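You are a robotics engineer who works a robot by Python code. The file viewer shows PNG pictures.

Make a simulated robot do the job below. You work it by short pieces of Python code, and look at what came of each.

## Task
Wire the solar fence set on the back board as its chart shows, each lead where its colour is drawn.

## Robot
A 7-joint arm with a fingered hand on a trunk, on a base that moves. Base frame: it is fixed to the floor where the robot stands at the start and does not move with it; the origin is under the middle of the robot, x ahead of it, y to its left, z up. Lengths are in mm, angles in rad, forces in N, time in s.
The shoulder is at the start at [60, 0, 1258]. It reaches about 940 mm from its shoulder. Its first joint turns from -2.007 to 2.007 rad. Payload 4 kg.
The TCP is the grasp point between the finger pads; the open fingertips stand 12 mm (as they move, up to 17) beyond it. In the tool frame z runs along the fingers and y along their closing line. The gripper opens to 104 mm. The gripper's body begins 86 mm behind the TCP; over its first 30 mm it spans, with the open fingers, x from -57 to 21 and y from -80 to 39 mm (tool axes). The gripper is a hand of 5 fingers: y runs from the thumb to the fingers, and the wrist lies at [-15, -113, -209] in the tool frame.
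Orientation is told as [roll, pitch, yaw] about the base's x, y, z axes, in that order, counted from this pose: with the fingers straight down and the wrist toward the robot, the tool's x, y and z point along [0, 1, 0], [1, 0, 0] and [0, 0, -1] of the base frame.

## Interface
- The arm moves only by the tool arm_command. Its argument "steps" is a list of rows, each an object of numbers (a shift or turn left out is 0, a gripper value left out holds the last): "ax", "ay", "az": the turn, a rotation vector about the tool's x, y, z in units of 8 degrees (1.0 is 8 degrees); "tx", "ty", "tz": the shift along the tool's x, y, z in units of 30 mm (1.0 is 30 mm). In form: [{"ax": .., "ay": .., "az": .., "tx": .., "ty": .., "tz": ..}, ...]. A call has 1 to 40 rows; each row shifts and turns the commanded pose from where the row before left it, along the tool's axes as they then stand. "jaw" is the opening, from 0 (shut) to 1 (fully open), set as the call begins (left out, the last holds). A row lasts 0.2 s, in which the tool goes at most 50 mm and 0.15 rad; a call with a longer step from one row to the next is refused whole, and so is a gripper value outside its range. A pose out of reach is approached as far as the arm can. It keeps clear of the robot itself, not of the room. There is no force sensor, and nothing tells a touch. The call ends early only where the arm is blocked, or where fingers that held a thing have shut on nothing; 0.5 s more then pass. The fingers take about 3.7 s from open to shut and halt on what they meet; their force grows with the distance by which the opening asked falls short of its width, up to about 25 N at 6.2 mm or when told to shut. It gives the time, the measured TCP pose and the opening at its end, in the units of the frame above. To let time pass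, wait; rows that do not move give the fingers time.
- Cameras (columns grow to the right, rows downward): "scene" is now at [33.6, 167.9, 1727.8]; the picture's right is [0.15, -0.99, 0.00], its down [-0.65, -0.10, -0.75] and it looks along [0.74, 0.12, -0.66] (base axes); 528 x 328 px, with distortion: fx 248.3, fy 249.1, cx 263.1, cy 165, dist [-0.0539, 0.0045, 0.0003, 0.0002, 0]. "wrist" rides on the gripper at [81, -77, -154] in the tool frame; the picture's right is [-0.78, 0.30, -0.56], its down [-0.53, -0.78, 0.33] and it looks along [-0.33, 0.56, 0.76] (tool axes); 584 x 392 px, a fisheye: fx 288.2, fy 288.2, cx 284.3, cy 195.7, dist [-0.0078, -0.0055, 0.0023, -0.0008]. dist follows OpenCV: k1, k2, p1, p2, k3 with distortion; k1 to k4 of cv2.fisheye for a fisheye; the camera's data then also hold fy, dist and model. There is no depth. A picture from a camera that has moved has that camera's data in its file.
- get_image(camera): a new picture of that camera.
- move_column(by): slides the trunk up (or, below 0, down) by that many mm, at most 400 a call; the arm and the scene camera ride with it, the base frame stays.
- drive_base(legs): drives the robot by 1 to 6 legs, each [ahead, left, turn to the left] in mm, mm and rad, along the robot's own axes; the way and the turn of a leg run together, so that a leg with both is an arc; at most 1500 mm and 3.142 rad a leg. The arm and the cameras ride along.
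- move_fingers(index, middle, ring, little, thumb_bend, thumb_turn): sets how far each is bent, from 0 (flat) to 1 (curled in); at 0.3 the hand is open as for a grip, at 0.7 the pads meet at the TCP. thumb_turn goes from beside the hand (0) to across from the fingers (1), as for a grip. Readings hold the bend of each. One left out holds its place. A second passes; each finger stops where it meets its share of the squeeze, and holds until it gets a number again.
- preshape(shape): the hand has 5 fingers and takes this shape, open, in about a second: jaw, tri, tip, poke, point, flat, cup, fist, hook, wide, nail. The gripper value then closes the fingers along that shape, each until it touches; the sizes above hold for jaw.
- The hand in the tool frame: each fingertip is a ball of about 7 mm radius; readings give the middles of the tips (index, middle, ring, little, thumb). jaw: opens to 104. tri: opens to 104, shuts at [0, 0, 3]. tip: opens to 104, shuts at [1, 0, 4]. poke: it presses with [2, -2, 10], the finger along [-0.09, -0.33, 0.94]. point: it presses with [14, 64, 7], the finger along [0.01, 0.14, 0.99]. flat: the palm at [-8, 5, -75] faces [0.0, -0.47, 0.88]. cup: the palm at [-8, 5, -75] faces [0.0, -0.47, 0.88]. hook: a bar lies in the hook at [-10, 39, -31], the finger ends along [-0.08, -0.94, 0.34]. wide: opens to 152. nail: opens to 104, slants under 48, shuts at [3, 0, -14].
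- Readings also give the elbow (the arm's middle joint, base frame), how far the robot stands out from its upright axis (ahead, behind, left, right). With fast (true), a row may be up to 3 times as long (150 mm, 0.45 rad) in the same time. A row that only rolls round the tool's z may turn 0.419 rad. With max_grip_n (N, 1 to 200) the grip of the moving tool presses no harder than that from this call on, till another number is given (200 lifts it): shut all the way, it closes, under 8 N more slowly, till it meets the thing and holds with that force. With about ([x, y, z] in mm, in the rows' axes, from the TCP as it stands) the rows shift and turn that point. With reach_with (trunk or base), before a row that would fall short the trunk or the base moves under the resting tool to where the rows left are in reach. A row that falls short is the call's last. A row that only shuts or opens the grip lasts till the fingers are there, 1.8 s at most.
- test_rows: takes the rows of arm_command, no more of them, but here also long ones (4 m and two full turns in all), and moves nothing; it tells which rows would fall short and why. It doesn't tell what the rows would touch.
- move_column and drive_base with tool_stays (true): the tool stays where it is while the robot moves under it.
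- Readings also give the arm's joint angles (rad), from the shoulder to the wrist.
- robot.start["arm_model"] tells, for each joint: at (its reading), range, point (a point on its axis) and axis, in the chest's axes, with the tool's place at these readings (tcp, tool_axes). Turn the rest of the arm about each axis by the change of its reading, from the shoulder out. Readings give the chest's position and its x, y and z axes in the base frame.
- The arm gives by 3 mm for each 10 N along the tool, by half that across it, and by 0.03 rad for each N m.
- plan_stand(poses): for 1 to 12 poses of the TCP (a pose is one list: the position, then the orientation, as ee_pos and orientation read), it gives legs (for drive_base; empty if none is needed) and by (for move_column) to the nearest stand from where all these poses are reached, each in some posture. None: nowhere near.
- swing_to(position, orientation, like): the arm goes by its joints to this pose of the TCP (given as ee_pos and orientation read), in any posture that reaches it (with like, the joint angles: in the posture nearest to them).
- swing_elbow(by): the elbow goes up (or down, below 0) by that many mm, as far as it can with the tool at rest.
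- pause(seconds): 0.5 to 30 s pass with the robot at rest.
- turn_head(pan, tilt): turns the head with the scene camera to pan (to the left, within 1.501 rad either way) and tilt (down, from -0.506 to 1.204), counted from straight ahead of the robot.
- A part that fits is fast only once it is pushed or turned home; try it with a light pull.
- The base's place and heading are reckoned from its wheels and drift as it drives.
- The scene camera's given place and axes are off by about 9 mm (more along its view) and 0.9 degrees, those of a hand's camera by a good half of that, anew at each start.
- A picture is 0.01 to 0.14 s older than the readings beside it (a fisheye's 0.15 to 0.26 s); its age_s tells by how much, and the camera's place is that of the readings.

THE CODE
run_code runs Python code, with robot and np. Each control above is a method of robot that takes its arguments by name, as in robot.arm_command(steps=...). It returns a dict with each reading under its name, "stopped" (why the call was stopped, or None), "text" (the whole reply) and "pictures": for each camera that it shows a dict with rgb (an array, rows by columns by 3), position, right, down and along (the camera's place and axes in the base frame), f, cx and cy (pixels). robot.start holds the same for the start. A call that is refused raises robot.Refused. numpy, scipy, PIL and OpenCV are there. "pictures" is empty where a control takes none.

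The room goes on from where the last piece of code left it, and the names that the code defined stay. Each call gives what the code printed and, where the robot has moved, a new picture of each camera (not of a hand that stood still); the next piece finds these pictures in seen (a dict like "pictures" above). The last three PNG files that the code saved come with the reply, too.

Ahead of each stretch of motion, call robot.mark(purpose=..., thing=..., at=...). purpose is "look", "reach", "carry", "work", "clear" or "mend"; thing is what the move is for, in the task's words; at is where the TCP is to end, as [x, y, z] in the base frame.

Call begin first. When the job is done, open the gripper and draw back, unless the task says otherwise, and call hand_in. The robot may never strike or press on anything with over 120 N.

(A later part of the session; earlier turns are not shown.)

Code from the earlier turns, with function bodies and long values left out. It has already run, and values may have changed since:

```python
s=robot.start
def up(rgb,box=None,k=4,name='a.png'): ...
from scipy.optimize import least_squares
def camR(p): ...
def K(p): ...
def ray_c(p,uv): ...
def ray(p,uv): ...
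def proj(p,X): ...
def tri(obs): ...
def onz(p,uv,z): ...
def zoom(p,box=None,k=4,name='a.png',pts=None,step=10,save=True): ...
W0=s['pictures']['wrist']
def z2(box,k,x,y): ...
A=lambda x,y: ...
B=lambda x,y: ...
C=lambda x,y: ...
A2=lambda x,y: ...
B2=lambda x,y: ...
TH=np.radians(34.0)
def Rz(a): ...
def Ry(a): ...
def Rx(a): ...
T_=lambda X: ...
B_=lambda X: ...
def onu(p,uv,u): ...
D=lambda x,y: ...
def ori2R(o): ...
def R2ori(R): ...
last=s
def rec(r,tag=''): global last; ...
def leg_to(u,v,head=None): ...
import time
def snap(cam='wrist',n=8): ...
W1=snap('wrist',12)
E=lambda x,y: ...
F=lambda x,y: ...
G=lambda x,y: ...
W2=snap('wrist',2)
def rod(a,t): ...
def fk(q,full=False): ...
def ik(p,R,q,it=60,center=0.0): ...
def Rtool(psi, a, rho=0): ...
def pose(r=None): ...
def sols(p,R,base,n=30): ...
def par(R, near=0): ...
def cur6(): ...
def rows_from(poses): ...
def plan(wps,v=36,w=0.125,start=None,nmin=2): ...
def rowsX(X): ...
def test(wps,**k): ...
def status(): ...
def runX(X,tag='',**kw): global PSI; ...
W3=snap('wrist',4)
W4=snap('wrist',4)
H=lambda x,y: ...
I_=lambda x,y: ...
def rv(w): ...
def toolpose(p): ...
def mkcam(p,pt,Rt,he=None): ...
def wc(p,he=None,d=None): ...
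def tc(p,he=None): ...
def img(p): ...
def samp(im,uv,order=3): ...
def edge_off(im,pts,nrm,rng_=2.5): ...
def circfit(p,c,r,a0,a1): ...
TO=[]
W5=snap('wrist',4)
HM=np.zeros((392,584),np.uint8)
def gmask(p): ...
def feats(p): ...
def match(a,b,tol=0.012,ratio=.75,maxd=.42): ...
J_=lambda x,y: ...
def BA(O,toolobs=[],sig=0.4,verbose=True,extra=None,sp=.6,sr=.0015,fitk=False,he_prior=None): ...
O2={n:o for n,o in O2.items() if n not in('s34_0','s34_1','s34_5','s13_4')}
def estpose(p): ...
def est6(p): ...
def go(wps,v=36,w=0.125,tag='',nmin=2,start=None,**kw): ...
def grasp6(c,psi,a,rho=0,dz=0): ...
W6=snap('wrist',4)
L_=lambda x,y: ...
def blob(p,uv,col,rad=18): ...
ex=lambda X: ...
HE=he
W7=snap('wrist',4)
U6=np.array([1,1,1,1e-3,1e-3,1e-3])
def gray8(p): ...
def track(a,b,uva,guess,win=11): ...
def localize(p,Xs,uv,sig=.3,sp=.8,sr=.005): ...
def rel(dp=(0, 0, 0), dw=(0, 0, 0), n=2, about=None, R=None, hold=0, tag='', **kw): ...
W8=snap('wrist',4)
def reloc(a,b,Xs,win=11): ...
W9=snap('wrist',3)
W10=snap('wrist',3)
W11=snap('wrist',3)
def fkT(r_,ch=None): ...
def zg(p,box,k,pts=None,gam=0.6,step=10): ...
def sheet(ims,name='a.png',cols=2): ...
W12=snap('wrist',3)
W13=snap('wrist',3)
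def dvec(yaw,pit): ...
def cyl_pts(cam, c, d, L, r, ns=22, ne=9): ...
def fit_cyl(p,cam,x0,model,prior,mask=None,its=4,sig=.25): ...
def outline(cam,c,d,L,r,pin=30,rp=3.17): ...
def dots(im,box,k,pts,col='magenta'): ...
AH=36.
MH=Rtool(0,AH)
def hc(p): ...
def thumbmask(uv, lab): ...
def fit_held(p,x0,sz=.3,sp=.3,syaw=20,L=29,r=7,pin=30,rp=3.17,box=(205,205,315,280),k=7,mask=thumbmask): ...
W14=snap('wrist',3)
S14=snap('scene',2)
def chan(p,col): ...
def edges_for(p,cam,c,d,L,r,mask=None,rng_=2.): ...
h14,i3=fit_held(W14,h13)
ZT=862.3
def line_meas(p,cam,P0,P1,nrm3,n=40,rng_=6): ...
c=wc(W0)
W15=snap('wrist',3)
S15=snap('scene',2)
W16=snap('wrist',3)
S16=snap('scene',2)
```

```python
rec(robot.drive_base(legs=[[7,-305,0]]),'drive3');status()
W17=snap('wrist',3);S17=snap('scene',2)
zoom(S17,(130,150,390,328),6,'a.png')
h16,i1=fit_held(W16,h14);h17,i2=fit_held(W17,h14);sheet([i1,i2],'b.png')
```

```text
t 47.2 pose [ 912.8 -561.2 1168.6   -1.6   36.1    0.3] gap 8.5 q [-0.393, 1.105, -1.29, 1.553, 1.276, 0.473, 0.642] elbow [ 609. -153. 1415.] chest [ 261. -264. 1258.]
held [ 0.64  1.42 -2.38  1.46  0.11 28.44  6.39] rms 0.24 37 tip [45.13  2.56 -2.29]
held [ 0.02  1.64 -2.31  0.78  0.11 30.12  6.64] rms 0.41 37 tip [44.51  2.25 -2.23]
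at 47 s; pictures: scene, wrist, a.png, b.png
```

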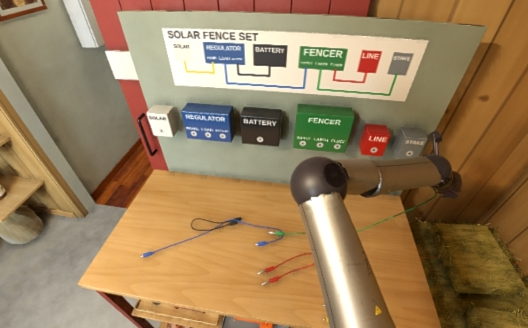

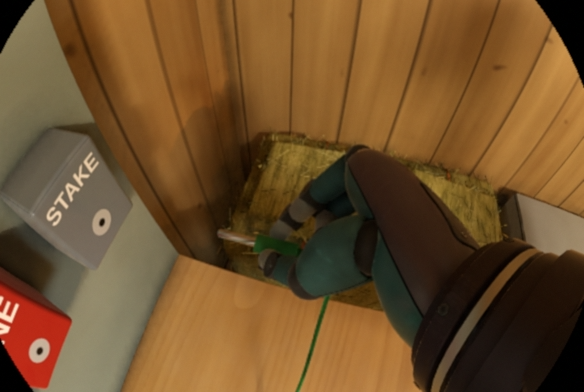

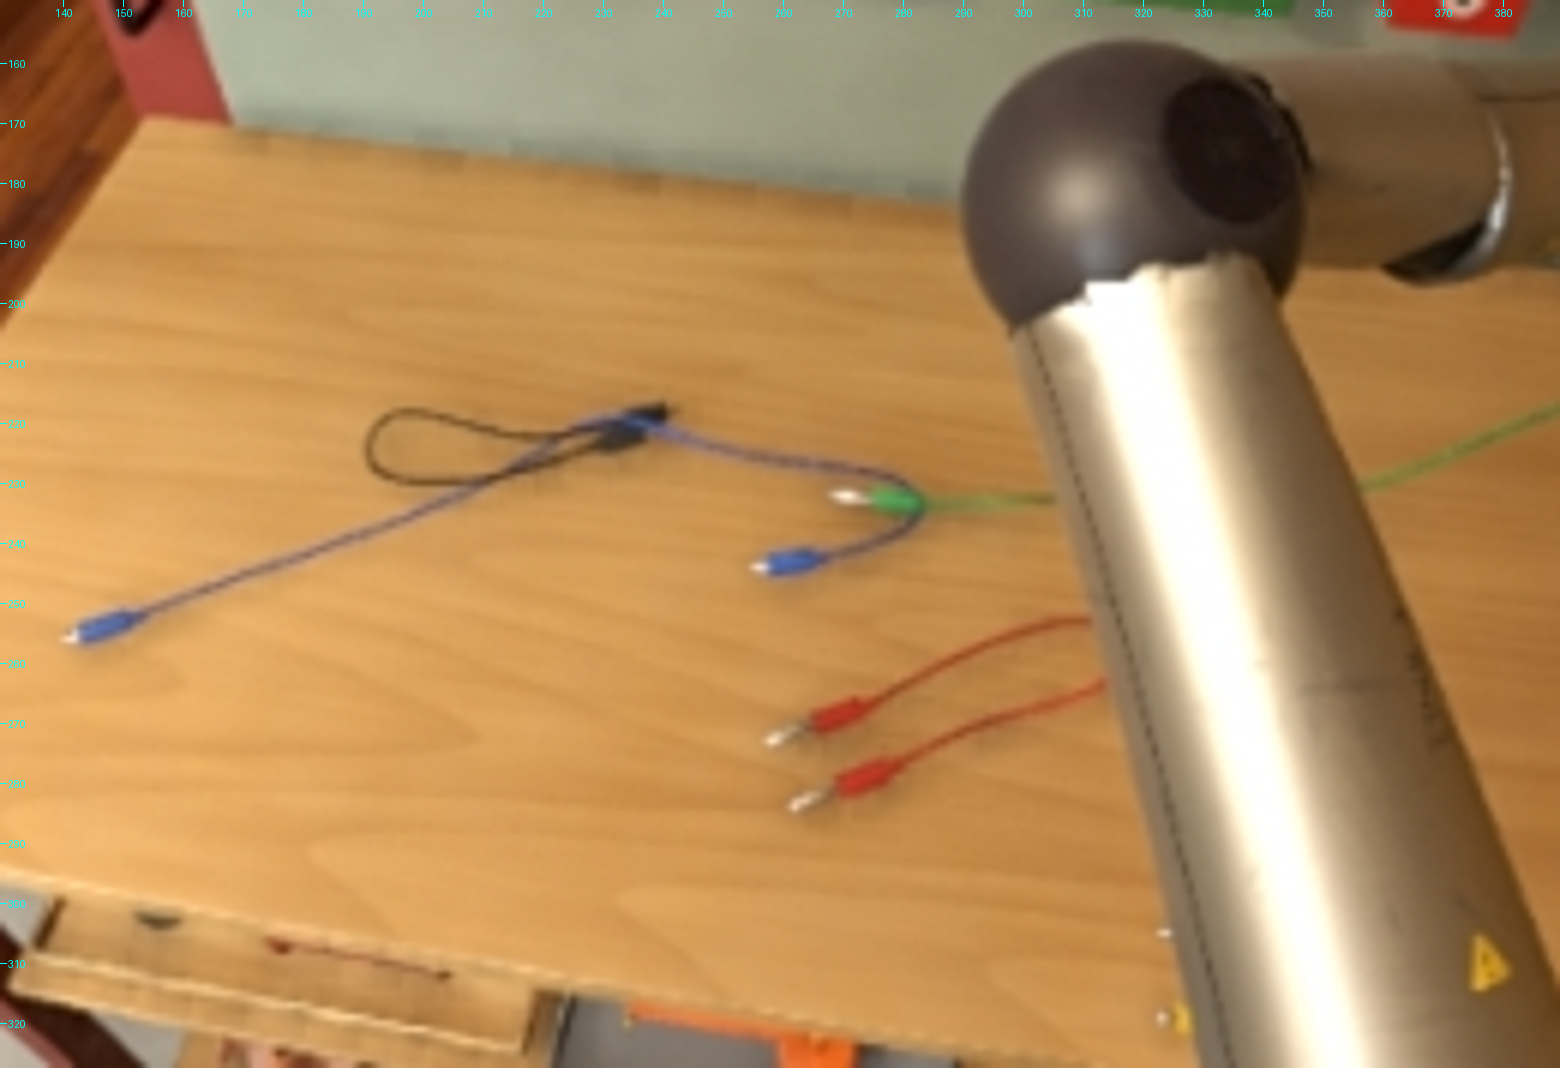

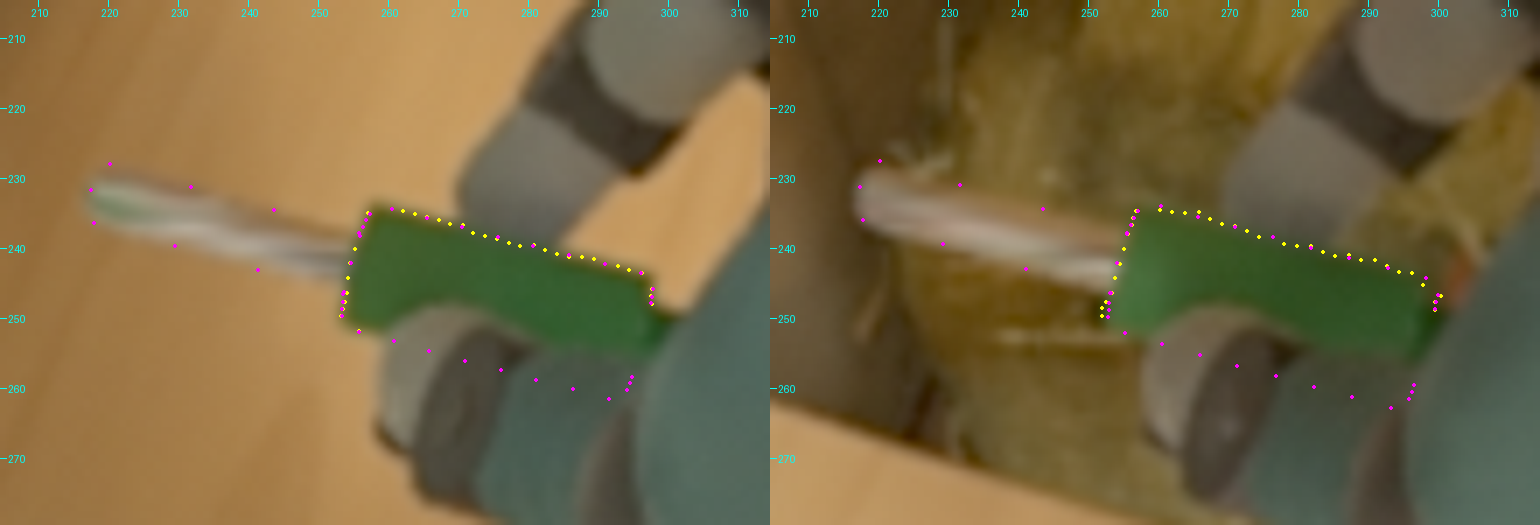

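```python
BN=-0.7   # board normal yaw, deg
SOCK={'solar':[1082,430,1159],'panel':[1080,290,1159],'load':[1079,228,1159],'rbat':[1078,167,1159],'bat':[1077,14,1159],'supply':[1075,-152,1159],'earth':[1074,-219,1159],'fence':[1073,-285,1159],'line':[1072,-422,1159],'stake':[1070,-556,1159]}
SOCK={k:np.array(v,float) for k,v in SOCK.items()}
def ring(c,r,n=48,bn=None):
    a=np.linspace(0,2*np.pi,n,endpoint=False);ey=dvec((BN if bn is None else bn)+90,0)
    return c+r*(np.cos(a)[:,None]*ey+np.sin(a)[:,None]*np.array([0,0,1.]))
def ring_edges(p,cam,c,r,rng_=2.,n=48):
    uv=proj(cam,ring(c,r,n));tg=np.roll(uv,-1,0)-np.roll(uv,1,0);nn=np.c_[tg[:,1],-tg[:,0]];nn/=np.linalg.norm(nn,axis=1)[:,None]
    if ((uv-uv.mean(0))*nn).sum()<0: nn=-nn
    u0,v0=np.maximum(uv.min(0).astype(int)-12,0);u1,v1=uv.max(0).astype(int)+12
    im=(img(p)[v0:v1,u0:u1]@np.array([.3,.59,.11]))[...,None];t,g=edge_off(im,uv-[u0,v0],nn,rng_)
    ok=(g>3)&(uv[:,0]>2)&(uv[:,1]>2)&(uv[:,1]<389)
    return uv+t[:,None]*nn,nn,ok
def fit_ring(p,uv0,r0=14.,u=None,name=None,mask=None):
    cam=wc(p);d=ray(cam,np.array(uv0,float));u=u or SOCK[name][0];c=cam['position']+d*(u-cam['position'][0])/d[0];x=np.r_[c[1:],r0]
    for it in range(4):
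        E_,nn,ok=ring_edges(p,cam,np.r_[u,x[:2]],x[2],2.2 if it<2 else 1.5)
        if mask is not None: ok&=~mask(E_)
        o=least_squares(lambda x:(((proj(cam,ring(np.r_[u,x[:2]],x[2]))-E_)*nn).sum(1))[ok]/.15,x,loss='soft_l1');x=o.x
    uv=proj(cam,np.r_[u,x[:2]]);p.setdefault('rings',{})[name]=dict(uv=uv,E=E_,n=nn,ok=ok)
    print(name,'uv',uv.round(2),'v,z,r',x.round(2),'rms',(np.sqrt((o.fun**2).mean())*.15).round(2),ok.sum());return uv
M_=lambda x,y:z2((0,0),5,x,y)
for p,dd in((W1,{'panel':F(298,486),'load':F(380,545),'rbat':F(459,603)}),(W3,{'panel':(444,123),'load':(463,157),'rbat':(480,191.5)}),
  (W14,{'load':M_(80,1357),'rbat':M_(202,1141),'bat':M_(546,680),'supply':M_(874,350),'earth':M_(977,262),'fence':M_(1066,191),'line':M_(1212,82)}),
  (W15,{'supply':(62.5,201),'earth':(93,160),'fence':(123,125.5),'line':(176.5,72),'stake':(215,39)}),(W16,{'supply':(50,307),'earth':(82,243),'fence':(118,185),'line':(185,98),'stake':(230,50)}),(W17,{'stake':(101.5,222),'line':(39,350)})):
    print()
    for n,uv in dd.items(): fit_ring(p,uv,name=n)
box=(60,180,140,260);sheet([dots(zg(W17,box,9,gam=1),box,9,W17['rings']['stake']['E'])])
```

```text
panel uv [214.21 121.17] v,z,r [ 291.05 1158.64   12.51] rms 0.08 48
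load uv [234.44 135.76] v,z,r [ 231.47 1159.27   12.4 ] rms 0.07 48
rbat uv [254.36 150.11] v,z,r [ 172.11 1160.31   12.32] rms 0.12 48

panel uv [444.04 122.76] v,z,r [ 291.15 1160.42   12.38] rms 0.07 48
load uv [462.56 156.59] v,z,r [ 231.01 1160.75   12.42] rms 0.05 48
rbat uv [479.31 191.38] v,z,r [ 170.86 1161.13   12.35] rms 0.08 48

load uv [ 15.45 270.81] v,z,r [ 227.61 1157.13   12.32] rms 0.06 48
rbat uv [ 39.89 227.86] v,z,r [ 167.54 1157.16   12.34] rms 0.07 48
bat uv [108.79 135.6 ] v,z,r [  16.73 1155.91   12.43] rms 0.08 48
supply uv [174.48  69.54] v,z,r [-149.25 1155.33   12.33] rms 0.1 48
earth uv [195.04  51.95] v,z,r [-214.64 1155.12   12.61] rms 0.12 48
fence uv [212.68  37.72] v,z,r [-279.76 1155.14   12.51] rms 0.11 48
line uv [242.01  16.04] v,z,r [-417.78 1153.91   12.83] rms 0.24 48

supply uv [ 61.33 201.56] v,z,r [-144.01 1157.12   12.32] rms 0.07 48
earth uv [ 91.97 160.48] v,z,r [-209.39 1157.23   12.34] rms 0.1 48
fence uv [121.85 125.62] v,z,r [-274.61 1157.23   12.37] rms 0.06 48
line uv [175.51  72.07] v,z,r [-411.46 1156.6    12.51] rms 0.12 48
stake uv [214.51  39.02] v,z,r [-542.57 1156.81   12.24] rms 0.14 44

supply uv [ 49.57 307.06] v,z,r [-144.32 1158.08   12.27] rms 0.07 48
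earth uv [ 81.92 242.86] v,z,r [-209.66 1158.03   12.3 ] rms 0.08 48
fence uv [117.9  184.92] v,z,r [-274.9  1157.95   12.29] rms 0.06 48
line uv [184.99  98.06] v,z,r [-412.02 1156.65   12.59] rms 0.08 48
stake uv [230.04  50.06] v,z,r [-543.11 1156.61   12.26] rms 0.1 44

stake uv [101.76 221.31] v,z,r [-540.39 1156.94   12.24] rms 0.07 48
line uv [ 39.35 349.77] v,z,r [-409.79 1157.17   12.36] rms 0.07 48
at 47 s; pictures: a.png
```

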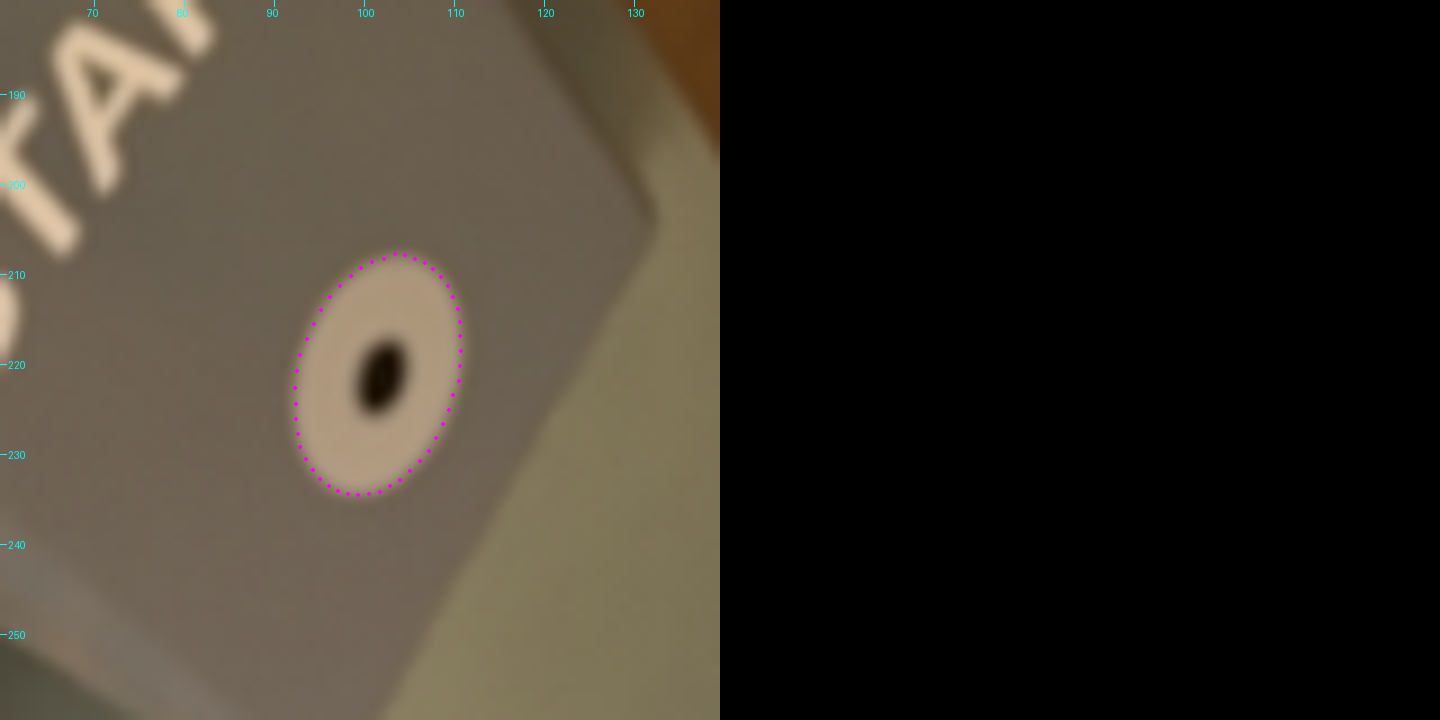

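```python
def tipH(h,pin): return h[:3]+dvec(h[3],h[4])*(h[5]/2+pin)
def ins6(sock,h,pin,off,bn=None):
    # TCP pose that puts the tip 'off' mm in front of the socket with the plug along the normal
    bn=BN if bn is None else bn
    dt=MH.T@dvec(h[3],h[4]);n=dvec(bn,0)
    o=least_squares(lambda x:Rtool(x[0],x[1])@dt-n,[0,AH]);R=Rtool(*o.x)
    return np.r_[np.array(sock)-off*n-R@MH.T@tipH(h,pin),o.x,0]
hG=h16.copy()
w=ins6([1070.5,-540.4,1157],hG,30,40);print(w)
test([w,ins6([1070.5,-540.4,1157],hG,30,-40)])
go([w],v=20)
W18=snap('wrist',4)
zoom(W18,(40,130,320,392),5,'a.png',step=20,pts=[proj(wc(W18),np.array([1070.5,-540.4,1157]))])
```

```text
[ 985.597 -540.767 1159.378   -2.162   35.892    0.   ]
6 rows: every row is in reach
fingertips at the last pose, as now bent (base frame): [[1195.0, 140.0, 1157.0], [1151.0, 128.0, 1202.0], [1134.0, 121.0, 1198.0], [1123.0, 114.0, 1195.0], [1183.0, 159.0, 1158.0]]
t 50.7 pose [ 985.9 -540.2 1160.    -2.3   35.9    0.3] gap 7.7 q [-0.36, 1.274, -1.363, 1.285, 1.148, 0.602, 0.984] elbow [ 631. -155. 1358.] chest [ 262. -264. 1258.]
   err [ 0.3   0.61  0.62 -0.17 -0.03  0.29]
at 51 s; pictures: scene, wrist, a.png
```

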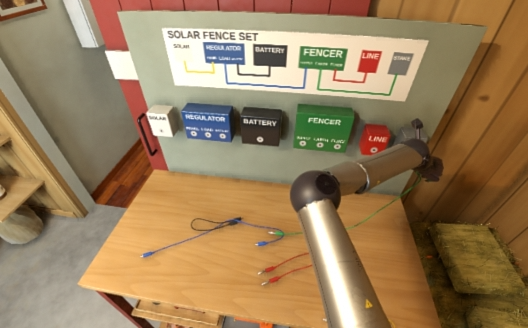

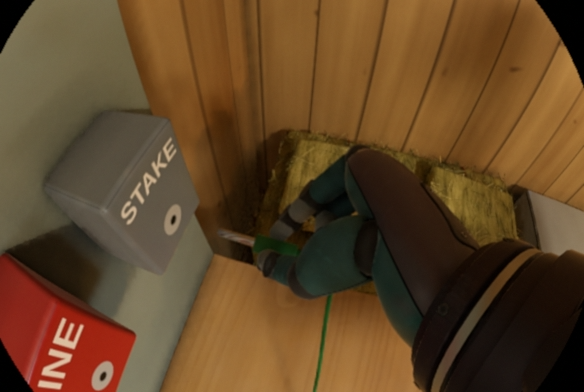

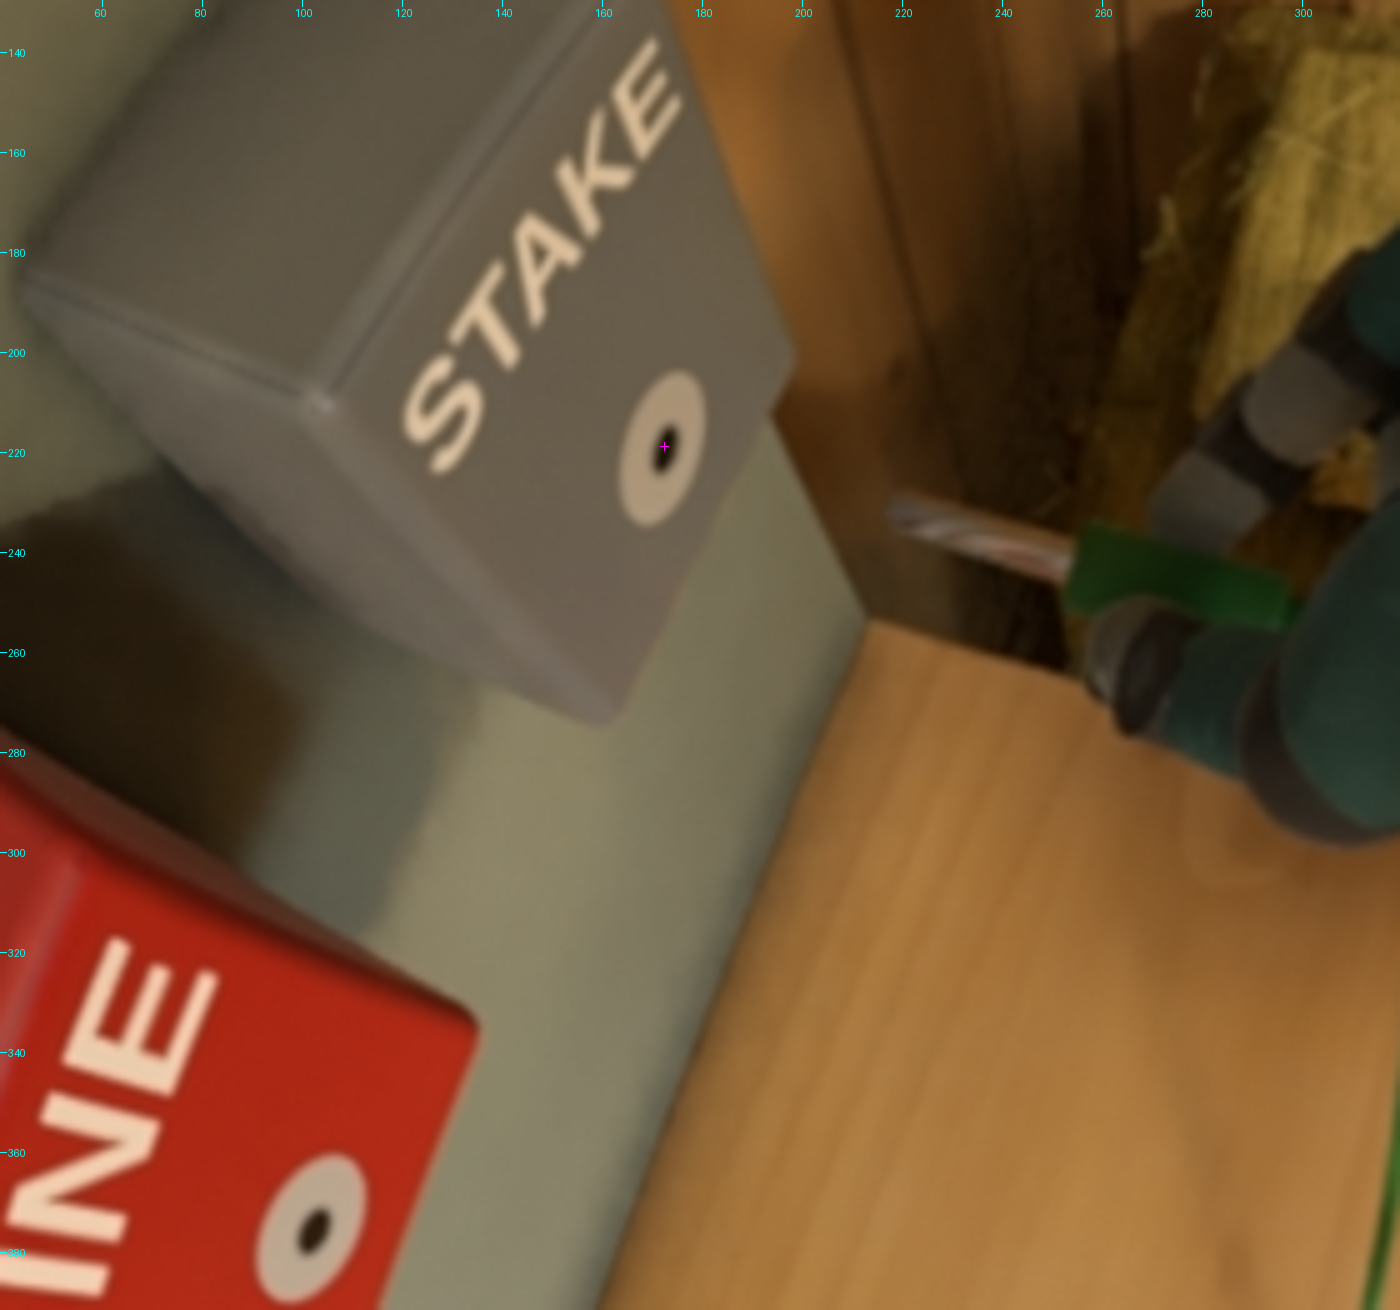

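```python
from scipy.sparse import lil_matrix
STAND=3;OFF={0:np.zeros(3),1:np.zeros(3),2:np.zeros(3),3:np.zeros(3)};SC={0:np.zeros(3),1:np.array([254,313,0.]),2:np.array([256,40,0.]),3:np.array([261,-264,0.])}
W0['st']=0
for p in (W1,W2,W3,W4,W5,W6,W7,W8,W9,W10,W11,W12,W13,W14): p['st']=1
for p in (W15,W16): p['st']=2
for p in (W17,W18): p['st']=3
_snap=snap
def snap(cam='wrist',n=3):
    p=_snap(cam,n);p['st']=STAND;return p
def applyoff(pt,Rt,st,off=None):
    o=OFF[st] if off is None else off;Q=Rz(o[2]*1e-3)
    return Q@(pt-SC[st])+SC[st]+[o[0],o[1],0],Q@Rt
_toolpose=toolpose
def rawpose(p):
    if 'raw' not in p: p['raw']=_toolpose(p)
    return p['raw']
def toolpose(p): return applyoff(*rawpose(p),p['st'])
def pose(r=None):
    r=r or last
    return applyoff(T_(r['ee_pos']),Rz(-TH)@ori2R(r['orientation']),STAND)
SN=list(SOCK);RR=12.35
def sockpos(b,n):
    # b: u0,yaw(deg),z,r,v*10
    v=b[4+SN.index(n)];return np.array([b[0]-np.tan(np.radians(b[1]))*v,v,b[2]])
BRD=np.r_[1076.5,-0.7,1157.5,12.35,[430,291,231,171,18,-146,-211,-276,-413,-544]]
def gn(f,x0,blocks,its=12):
    # robust Gauss-Newton, numeric jacobian with grouped columns; blocks: sparsity matrix
    from scipy.optimize._numdiff import approx_derivative, group_columns
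    grp=group_columns(blocks);x=x0.copy()
    for it in range(its):
        r=f(x);J=approx_derivative(f,x,method='2-point',abs_step=1e-4,f0=r,sparsity=(blocks,grp))
        w=1/(1+(r/2.5)**2) if it>2 else 1/np.sqrt(1+(r/2)**2)
        Hh=(J.T@J.multiply(w[:,None])).toarray()+1e-9*np.eye(len(x));dx=-np.linalg.solve(Hh,J.T@(w*r));x=x+dx
    return x,np.linalg.inv(Hh)
def BA2(views,O,toolobs,zc=[],sp=.7,sr=.005,its=10):
    names=list(O);nv=len(views);sts=sorted({v['st'] for v in views});ns=len(sts)
    X0=np.array([tri([(wc(p),uv) for p,uv in O[n]])[0] for n in names])
    iB=6;iS=20;iD=iS+3*ns;iX=iD+6*nv
    x0=np.r_[HE/U6,BRD,np.concatenate([OFF[k] for k in sts]),np.concatenate([v.get('d',np.zeros(6))/U6 for v in views]),X0.ravel()]
    idx=[[(j,uv) for j,n in enumerate(names) for p,uv in O[n] if p is v] for v in views]
    JJ=[np.array([j for j,_ in ii],int) for ii in idx];UV=[np.array([uv for _,uv in ii]) for ii in idx]
    def f(x,deps=None,show=False):
        res=[]
        def add(r,cols):
            r=np.ravel(r);res.append(r)
            if deps is not None: deps.extend(cols if isinstance(cols[0],list) else [list(cols)]*len(r))
        he=x[:6]*U6;b=x[iB:iS];X=x[iX:].reshape(-1,3)
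        add(x[:6]/[5,5,5,9,9,9],[[i] for i in range(6)]);add((b-x0[iB:iS])/50,[[i] for i in range(iB,iS)])
        for k,st in enumerate(sts): add(x[iS+3*k:iS+3*k+3]/(.01 if st==1 else 15),[[iS+3*k+i] for i in range(3)])
        for k,v in enumerate(views):
            d=x[iD+6*k:iD+6*k+6]*U6;ks=iS+3*sts.index(v['st']);cols=list(range(6))+list(range(ks,ks+3))+list(range(iD+6*k,iD+6*k+6))
            add(d/[sp,sp,sp,sr,sr,sr],[[iD+6*k+i] for i in range(6)])
            pt,Rt=applyoff(*rawpose(v),v['st'],x[ks:ks+3]);c=mkcam(v,pt+d[:3],rv(d[3:])@Rt,he);msg=''
            if len(JJ[k]):
                e=proj(c,X[JJ[k]])-UV[k];add(e/.35,[cols+[iX+3*j,iX+3*j+1,iX+3*j+2] for j in JJ[k] for _ in(0,1)] if deps is not None else [0]);msg=f'n {len(e)} med {np.median(np.abs(e)):.2f}'
            for n,g in v.get('rings',{}).items():
                e=((proj(c,ring(sockpos(b,n),b[3],bn=b[1]))-g['E'])*g['n']).sum(1)[g['ok']];add(e/.4,cols+[6,7,8,9,10+SN.index(n)])
                if show: msg+=f' {n} {np.sqrt((e**2).mean()):.2f}'
            if show: print(v['read']['t'],(d/U6).round(1),msg)
        e=proj(tc(views[0],he),np.array([t[0] for t in toolobs]))-np.array([t[1] for t in toolobs]);add(e/np.array([t[2] for t in toolobs])[:,None],list(range(6)))
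        for a,b_,dz,sg in zc:
            ja,jb=names.index(a),names.index(b_);add((X[ja,2]-X[jb,2]-dz)/sg,[iX+3*ja+2,iX+3*jb+2])
        add((X-X0)/500,[[iX+i] for i in range(X.size)])
        return np.concatenate(res)
    deps=[];r=f(x0,deps);Sp=lil_matrix((len(r),len(x0)),dtype=int)
    for i,c in enumerate(deps): Sp.rows[i]=sorted(c);Sp.data[i]=[1]*len(c)
    x,cov=gn(f,x0,Sp.tocsc(),its);sd=np.sqrt(np.diag(cov));f(x,show=True)
    print('he',x[:6],sd[:6]);print('board',x[iB:iS].round(2),sd[iB:iB+4]);print('off',x[iS:iD].round(1))
    return dict(he=x[:6]*U6,b=x[iB:iS],off={st:x[iS+3*k:iS+3*k+3] for k,st in enumerate(sts)},d=[x[iD+6*k:iD+6*k+6]*U6 for k in range(nv)],views=views,X=dict(zip(names,x[iX:].reshape(-1,3))),SD=dict(zip(names,sd[iX:].reshape(-1,3))))
def accept(Rs):
    global HE,BRD,BN,RR
    HE=Rs['he'];BRD=Rs['b'];BN=BRD[1];RR=BRD[3];OFF.update(Rs['off'])
    for v,d in zip(Rs['views'],Rs['d']): v['d']=d
    for n in SN: SOCK[n]=sockpos(BRD,n)
fit_ring(W18,(172,219),name='stake',r0=12.3);fit_ring(W18,(102,375),name='line',r0=12.3)
HM2=HM.copy();HM[222:262,210:270]=1
O3=dict(O2)
def addm(O,a,b,nmax=30,tol=.008):
    m=match(a,b,tol=tol);print(a['read']['t'],b['read']['t'],len(m))
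    for i,k in enumerate(np.unique(np.linspace(0,len(m)-1,min(nmax,len(m))).round().astype(int))): O[f"m{a['read']['t']}_{b['read']['t']}_{i}"]=[(a,m[k][0]),(b,m[k][1])]
for a,b in((W14,W15),(W15,W16),(W16,W17),(W17,W18),(W14,W16),(W15,W17)): addm(O3,a,b)
ZC=[(a,'g2f',0,.5) for a in('g2r','g1f','g1r')]+[(a,'g2f',0,1.) for a in('b1','b2')]+[('frontL','g2f',-7,1.5)]
VIEWS=[W1,W3,W4,W5,W6,W14,W15,W16,W17,W18]
TO3=[(a,b,2.5 if a[1]<0 else 1.6) for a,b,c in TO]
t0=time.time();Rs=BA2(VIEWS,O3,TO3,ZC);print(time.time()-t0)
for n in ('g2f','g1r','frontL','b1','k2'): print(n,Rs['X'][n].round(1),Rs['SD'][n].round(1))
zoom(W14,(150,335,330,392),8,'a.png')
```

```text
stake uv [172.33 219.25] v,z,r [-539.76 1157.55   12.25] rms 0.13 48
line uv [102.12 375.52] v,z,r [-409.84 1158.02   12.3 ] rms 0.1 42
36.9 39.0 52
39.0 44.3 212
44.3 47.2 8
47.2 50.7 88
36.9 44.3 34
39.0 47.2 9
2.9 [ 0.3 -0.9 -0.2 -2.9  2.7 -0.1] n 46 med 0.09 panel 0.12 load 0.08 rbat 0.17
11.4 [-0.2  0.1 -0.8 -2.2  1.2 -0.7] n 53 med 0.09 panel 0.08 load 0.08 rbat 0.10
14.0 [  0.1  -0.3   1.   -0.8  -2.6 -21.4] n 65 med 0.11
16.4 [-0.7  0.3  0.   1.7  0.2 -3.8] n 57 med 0.08
17.9 [ 0.4  0.1 -0.8  1.7  0.9 -1.3] n 58 med 0.08
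36.9 [ 0.2  0.6  0.  -2.3 -2.5  5.8] n 60 med 0.15 load 0.06 rbat 0.08 bat 0.08 supply 0.10 earth 0.15 fence 0.12 line 0.28
39.0 [-0.2 -0.1 -0.4  0.2 -2.5  0.1] n 69 med 0.07 supply 0.08 earth 0.10 fence 0.06 line 0.13 stake 0.18
44.3 [ 0.2  0.1  0.1 -0.8  1.8  0.1] n 68 med 0.09 supply 0.08 earth 0.07 fence 0.08 line 0.13 stake 0.12
47.2 [ 0.3  0.2  0.3 -0.7 -1.4  0.3] n 47 med 0.04 stake 0.13 line 0.06
50.7 [-0.3 -0.2  0.9 -0.1 -0.7  1.7] n 30 med 0.04 stake 0.13 line 0.08
he [ 0.419 -4.648 -7.02  -2.643 13.152 -7.494] [0.677 0.523 0.875 1.887 2.629 2.954]
board [1077.28   -0.53 1157.24   12.32  430.    288.92  229.08  168.97   18.48 -146.69 -212.1  -277.37 -413.13 -543.64] [1.254 0.239 1.222 0.041]
off [-0.   0.  -0.  -0.9 -7.9  7.3 -0.  -9.3  7.8]
1.8549528121948242
g2f [687.1 225.8 868.8] [0.5 0.5 1.3]
g1r [735.9 231.5 868.5] [0.5 0.4 1.3]
frontL [557.7 590.3 861.9] [1.6 1.6 1.6]
b1 [639.  439.9 868.3] [1.  1.  1.4]
k2 [908.7 238.7 869.1] [1.6 0.9 2.8]
at 51 s; pictures: a.png
```

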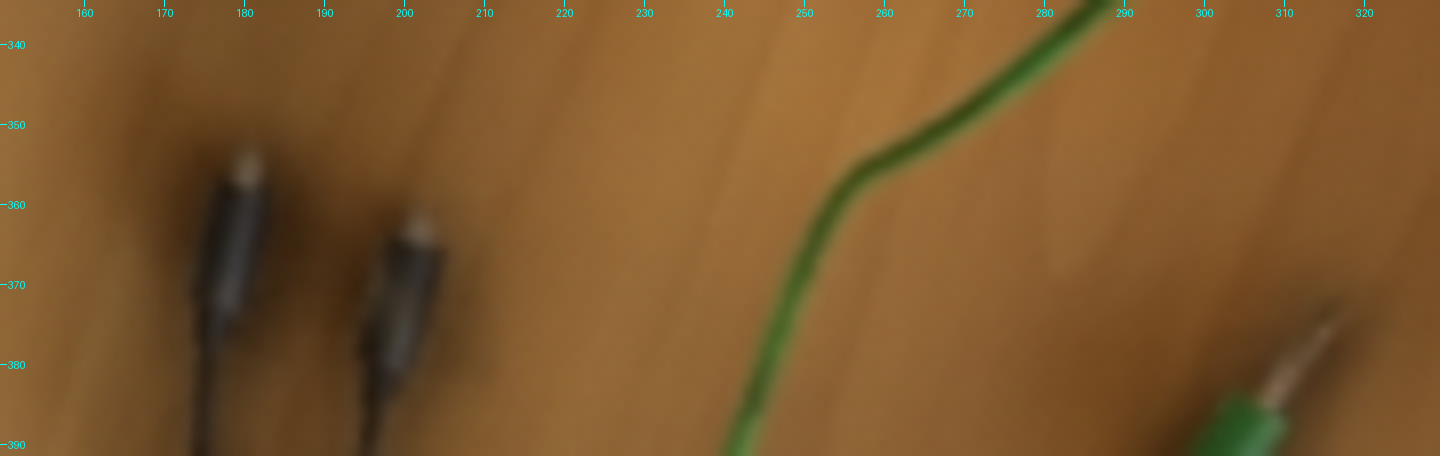

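```python
dz=est6(W12)[2]-est6(W6)[2]
accept(Rs);ZP=868.7;ZT=861.7
z12=ZP-(est6(W6)[2]+dz);print(z12)
hG,i1=fit_held(W16,[0,1.4,z12-.7,1.5,0]);hG[3]+=0.5;hG[5]=28.7
print(SOCK['stake'],est6(W18))
w=ins6(SOCK['stake'],hG,30,6);print(w)
go([w],v=12,start=est6(W18))
W19=snap('wrist',4)
def pinmask(h,pin,p):
    c=hc(p);a=proj(c,tipH(h,pin));b=proj(c,h[:3])
    def m(E_):
        t=np.clip((E_-a)@(b-a)/((b-a)@(b-a)),0,2);return np.linalg.norm(E_-a-t[:,None]*(b-a),axis=1)<7
    return m
def rings_in(p,mask=None,names=None):
    c=wc(p)
    for n in names or SN:
        uv=proj(c,SOCK[n])
        if n!='solar' and 6<uv[0]<300 and 6<uv[1]<388 and np.hypot(uv[0]-284,uv[1]-196)<295 and n not in USED: fit_ring(p,uv,r0=RR,name=n,mask=mask)
USED=set()
rings_in(W19,pinmask(hG,30,W19))
box=(185,195,305,275)
sheet([dots(dots(zg(W19,box,12),box,12,outline(hc(W19),hG[:3],dvec(*hG[3:5]),hG[5],6.6)),box,12,W19['rings']['stake']['E'][W19['rings']['stake']['ok']],'yellow')],cols=1)
```

```text
-2.013909963505853
held [ 0.64  1.25 -2.76  1.34  0.04 28.32  6.34] rms 0.23 37 tip [45.12  2.3  -2.74]
[1072.281 -543.643 1157.237] [ 988.209 -544.802 1161.031   -1.776   35.856    0.272]
[1021.247 -544.408 1160.002   -2.367   35.963    0.   ]
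t 53.1 pose [1020.4 -543.5 1159.6   -2.4   35.8   -0.2] gap 7.7 q [-0.307, 1.347, -1.419, 1.126, 1.121, 0.675, 1.117] elbow [ 647. -170. 1335.] chest [ 262. -264. 1258.]
   err [-0.87  0.93 -0.4  -0.03 -0.21 -0.17]
stake uv [206.81 229.72] v,z,r [-540.81 1160.9    11.93] rms 0.16 44
at 53 s; pictures: scene, wrist, a.png
```

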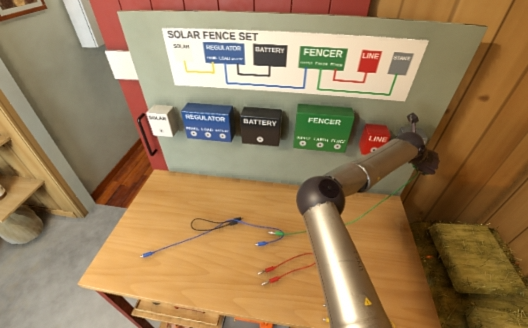

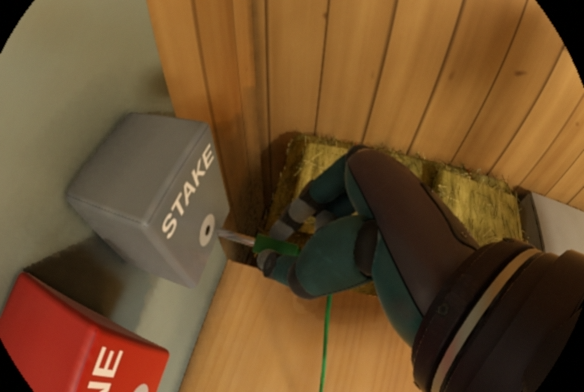

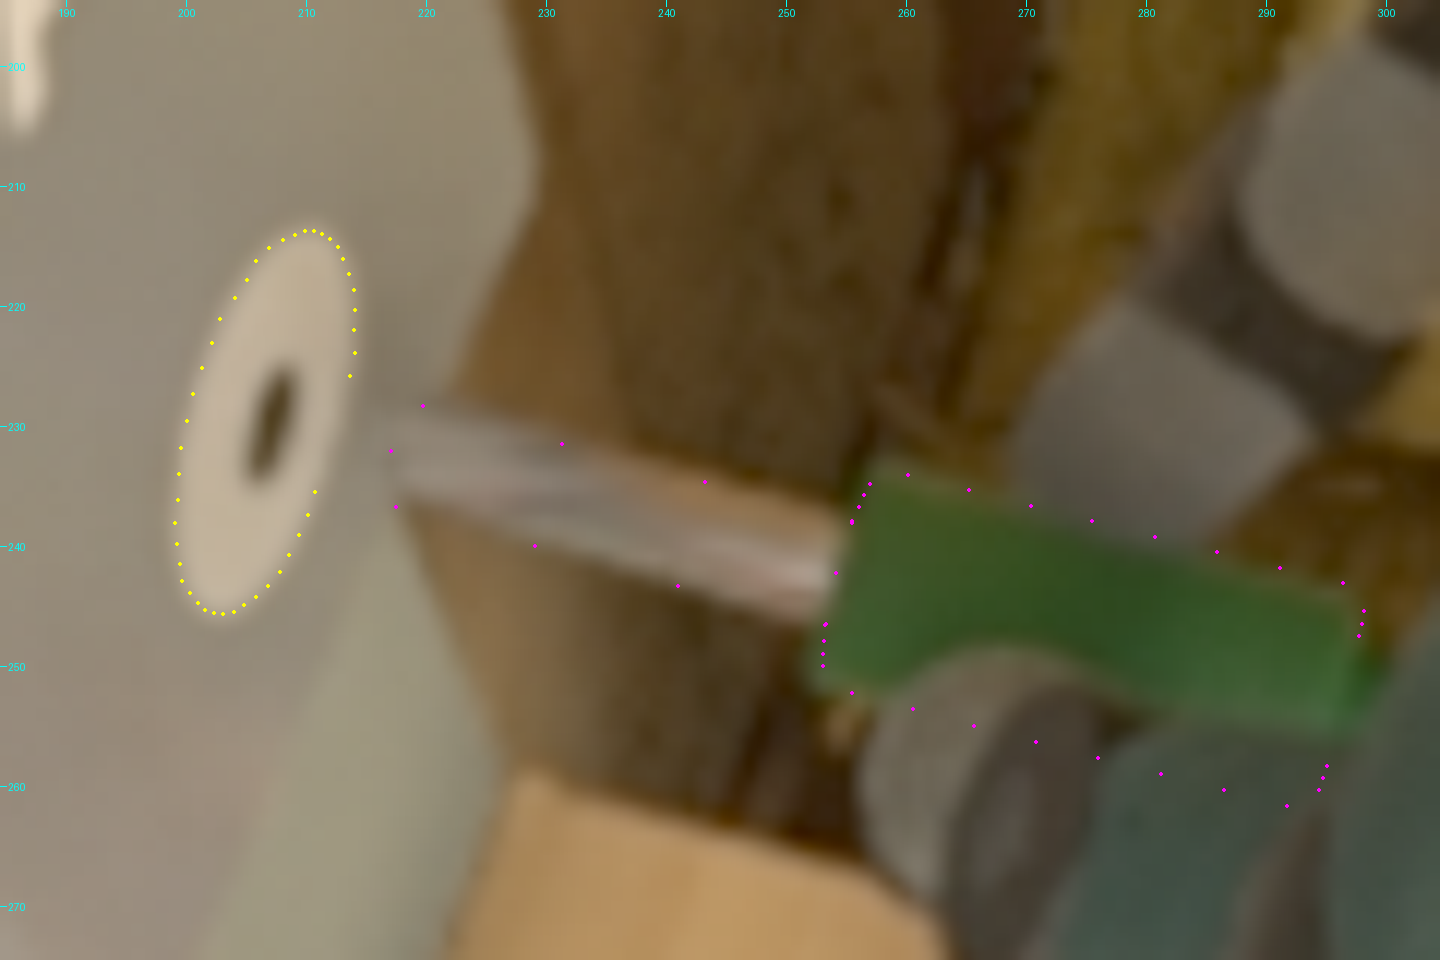

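```python
addm(O3,W18,W19);addm(O3,W17,W19);VIEWS.append(W19)
Rs=BA2(VIEWS,O3,TO3,ZC);accept(Rs)
e=est6(W19);w=ins6(SOCK['stake'],hG,30,0);print('to face',(w-e).round(2))
robot.mark(purpose='work',thing='green lead into STAKE',at=B_(ins6(SOCK['stake'],hG,30,-30)[:3]).round().tolist())
if np.abs((w-e)[1:3]).max()<2.5:
    go([ins6(SOCK['stake'],hG,30,3),ins6(SOCK['stake'],hG,30,-7)],v=3,start=e)
    W20=snap('wrist',4);print(last['fingertips'])
    sheet([dots(zg(W20,box,12),box,12,outline(hc(W19),hG[:3],dvec(*hG[3:5]),hG[5],6.6))],cols=1)
```

```text
50.7 53.1 118
47.2 53.1 62
2.9 [ 0.3 -0.9 -0.1 -3.5  2.4 -0. ] n 46 med 0.09 panel 0.12 load 0.08 rbat 0.17
11.4 [-0.3  0.1 -0.9 -2.4  1.  -0.9] n 53 med 0.09 panel 0.07 load 0.08 rbat 0.10
14.0 [  0.1  -0.3   1.   -1.1  -2.7 -21.7] n 65 med 0.11
16.4 [-0.7  0.3 -0.   1.7  0.2 -3.9] n 57 med 0.08
17.9 [ 0.3  0.1 -0.8  1.8  1.1 -1.4] n 58 med 0.08
36.9 [ 0.2  0.7 -0.1 -2.2 -2.4  5.6] n 60 med 0.15 load 0.06 rbat 0.08 bat 0.08 supply 0.10 earth 0.15 fence 0.12 line 0.28
39.0 [-0.3 -0.  -0.4  0.3 -2.4 -0.1] n 69 med 0.07 supply 0.08 earth 0.10 fence 0.06 line 0.13 stake 0.17
44.3 [ 0.3  0.   0.  -0.8  1.8 -0.1] n 68 med 0.09 supply 0.08 earth 0.07 fence 0.07 line 0.14 stake 0.12
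47.2 [ 0.6  0.4  0.4 -0.7 -1.6  0.7] n 77 med 0.03 stake 0.13 line 0.06
50.7 [ 0.2  0.2  1.2  0.  -0.3  2.1] n 60 med 0.04 stake 0.12 line 0.08
53.1 [-1.  -0.7  0.1 -0.3 -1.1  0.6] n 60 med 0.03 stake 0.19
he [ 0.21  -4.643 -7.036 -2.203 12.16  -8.103] [0.662 0.513 0.87  1.812 2.546 2.868]
board [1077.89   -0.46 1156.81   12.34  430.    289.27  229.4   169.23   18.49 -147.   -212.54 -277.95 -414.01 -544.89] [1.228 0.234 1.189 0.04 ]
off [  0.    0.   -0.   -0.5  -8.4   7.4   0.5 -10.5   7.4]
to face [ 8.2   0.25 -0.37  0.01  0.24  0.16]
t 54.9 pose [1029.9 -548.  1159.2   -2.8   36.    -0.1] gap 7.7 q [-0.276, 1.368, -1.428, 1.056, 1.1, 0.7, 1.173] elbow [ 650. -180. 1329.] chest [ 259. -265. 1257.]
   err [-5.66 -2.16 -0.38 -0.46  0.02 -0.11]
[[0.8, 11.0, 4.0], [-7.9, -2.3, -57.8], [-25.3, -4.3, -65.8], [-36.9, -4.7, -71.9], [-2.9, -10.1, 2.0]]
at 55 s; pictures: scene, wrist, a.png
```

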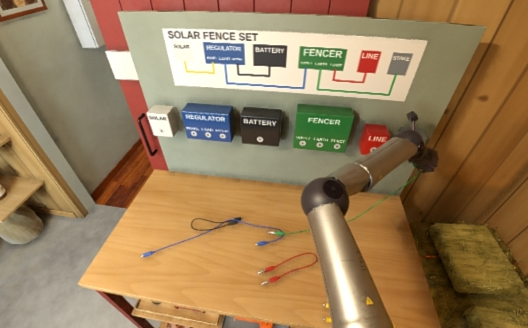

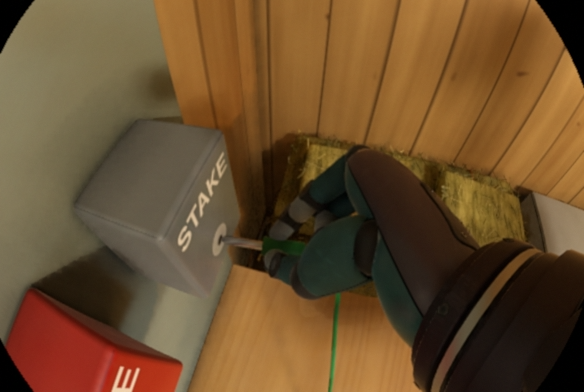

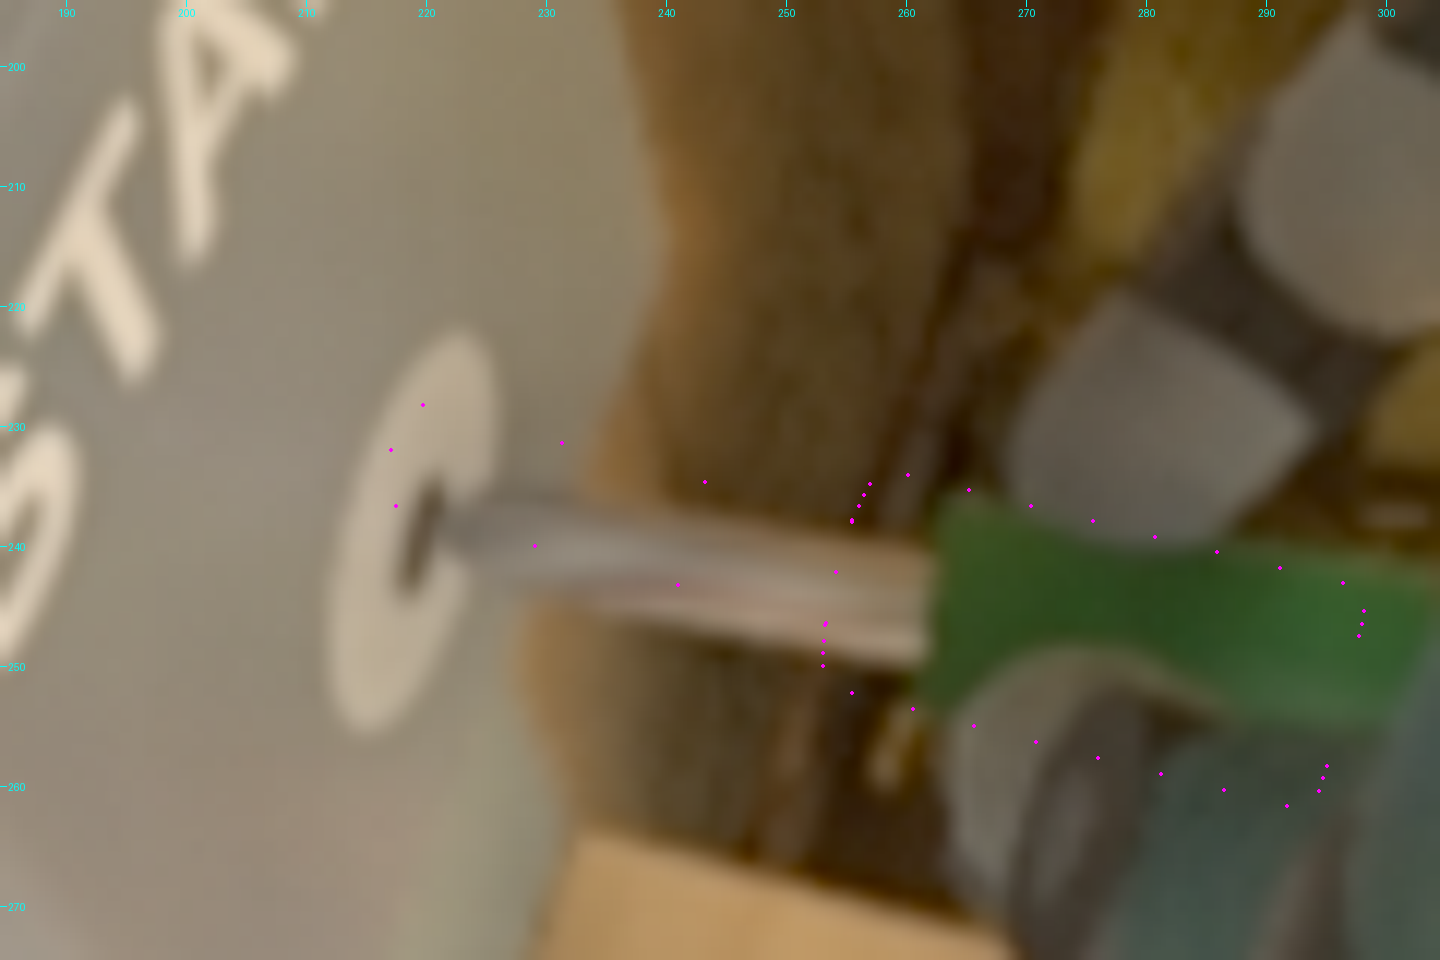

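```python
W20b=snap('wrist',8)
bx=(205,220,240,255)
def zs(p,box,k,lo=None,hi=None):
    c=img(p)[box[1]:box[3],box[0]:box[2]];lo=c.min() if lo is None else lo;hi=c.max() if hi is None else hi
    return zoom(((img(p)-lo)/(hi-lo)*255).clip(0,255),box,k,save=False,step=5)
sheet([zs(W20b,bx,20),zs(W19,(195,212,230,247),20),zs(W14,(208,215,243,250),20),zs(W16,(208,215,243,250),20)])
h20,i1=fit_held(W20b,[-5,1.4,-3,8,0],mask=lambda uv,lab:((uv[:,1]>247)&(uv[:,0]>264))|(uv[:,0]>300))
fit_ring(W20,(219,239),r0=RR,name='stake',mask=pinmask(h20,30,W20))
addm(O3,W19,W20);addm(O3,W18,W20);Rs=BA2(VIEWS+[W20],O3,TO3,ZC);accept(Rs);VIEWS.append(W20)
pt,Rt=estpose(W20);print(est6(W20),'tip - socket',pt+Rt@MH.T@tipH(h20,30)-SOCK['stake'])
sheet([i1],'b.png',1)
```

```text
code32:33: RuntimeWarning: Mean of empty slice.
  return x,E_[ok],np.sqrt((o.fun[:ok.sum()]**2).mean())*sig
numpy/_core/_methods.py:144: RuntimeWarning: invalid value encountered in scalar divide
  ret = ret.dtype.type(ret / rcount)
held [-5.   1.4 -3.   8.   0.  29.   7. ] rms nan 0 tip [39.07  7.59 -3.  ]
stake uv [219.15 238.95] v,z,r [-545.44 1151.81   12.49] rms 0.08 41
53.1 54.9 121
50.7 54.9 72
2.9 [ 0.3 -0.9 -0.2 -3.3  2.1 -0.2] n 46 med 0.09 panel 0.12 load 0.08 rbat 0.17
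11.4 [-0.3  0.1 -0.9 -2.1  1.  -1. ] n 53 med 0.09 panel 0.08 load 0.08 rbat 0.10
14.0 [  0.1  -0.4   1.   -0.9  -2.5 -21.8] n 65 med 0.11
16.4 [-0.8  0.3 -0.   1.5  0.2 -4. ] n 57 med 0.08
17.9 [ 0.3  0.1 -0.8  1.5  1.2 -1.5] n 58 med 0.07
36.9 [ 0.3  0.7 -0.1 -2.1 -2.4  5.6] n 60 med 0.15 load 0.06 rbat 0.08 bat 0.08 supply 0.10 earth 0.15 fence 0.12 line 0.28
39.0 [-0.3 -0.1 -0.5  0.4 -2.3 -0.2] n 69 med 0.07 supply 0.08 earth 0.10 fence 0.06 line 0.13 stake 0.17
44.3 [ 0.3  0.1 -0.  -0.7  1.9 -0.2] n 68 med 0.09 supply 0.08 earth 0.07 fence 0.07 line 0.14 stake 0.12
47.2 [ 0.3  0.6  0.3 -0.6 -1.4  1.5] n 77 med 0.03 stake 0.13 line 0.07
50.7 [-0.2  0.5  1.1  0.1 -0.3  2.7] n 90 med 0.05 stake 0.11 line 0.09
53.1 [-1.4 -0.3  0.1 -0.1 -1.   1.7] n 90 med 0.05 stake 0.19
54.9 [ 1.2 -1.   0.3 -0.4  0.5 -0.7] n 60 med 0.07 stake 0.15
he [ 0.235 -4.633 -7.03  -2.225 11.916 -8.997] [0.651 0.505 0.865 1.752 2.484 2.81 ]
board [1077.81   -0.41 1156.88   12.32  430.    289.49  229.65  169.52   18.9  -146.45 -211.92 -277.26 -413.18 -543.92] [1.208 0.231 1.165 0.04 ]
off [-0.   0.  -0.  -0.2 -8.1  7.5  1.5 -9.6  6.7]
[1032.1   -548.901 1160.473   -2.836   35.854   -0.173] tip - socket [-2.415  0.664  0.47 ]
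at 56 s; pictures: a.png, b.png
```

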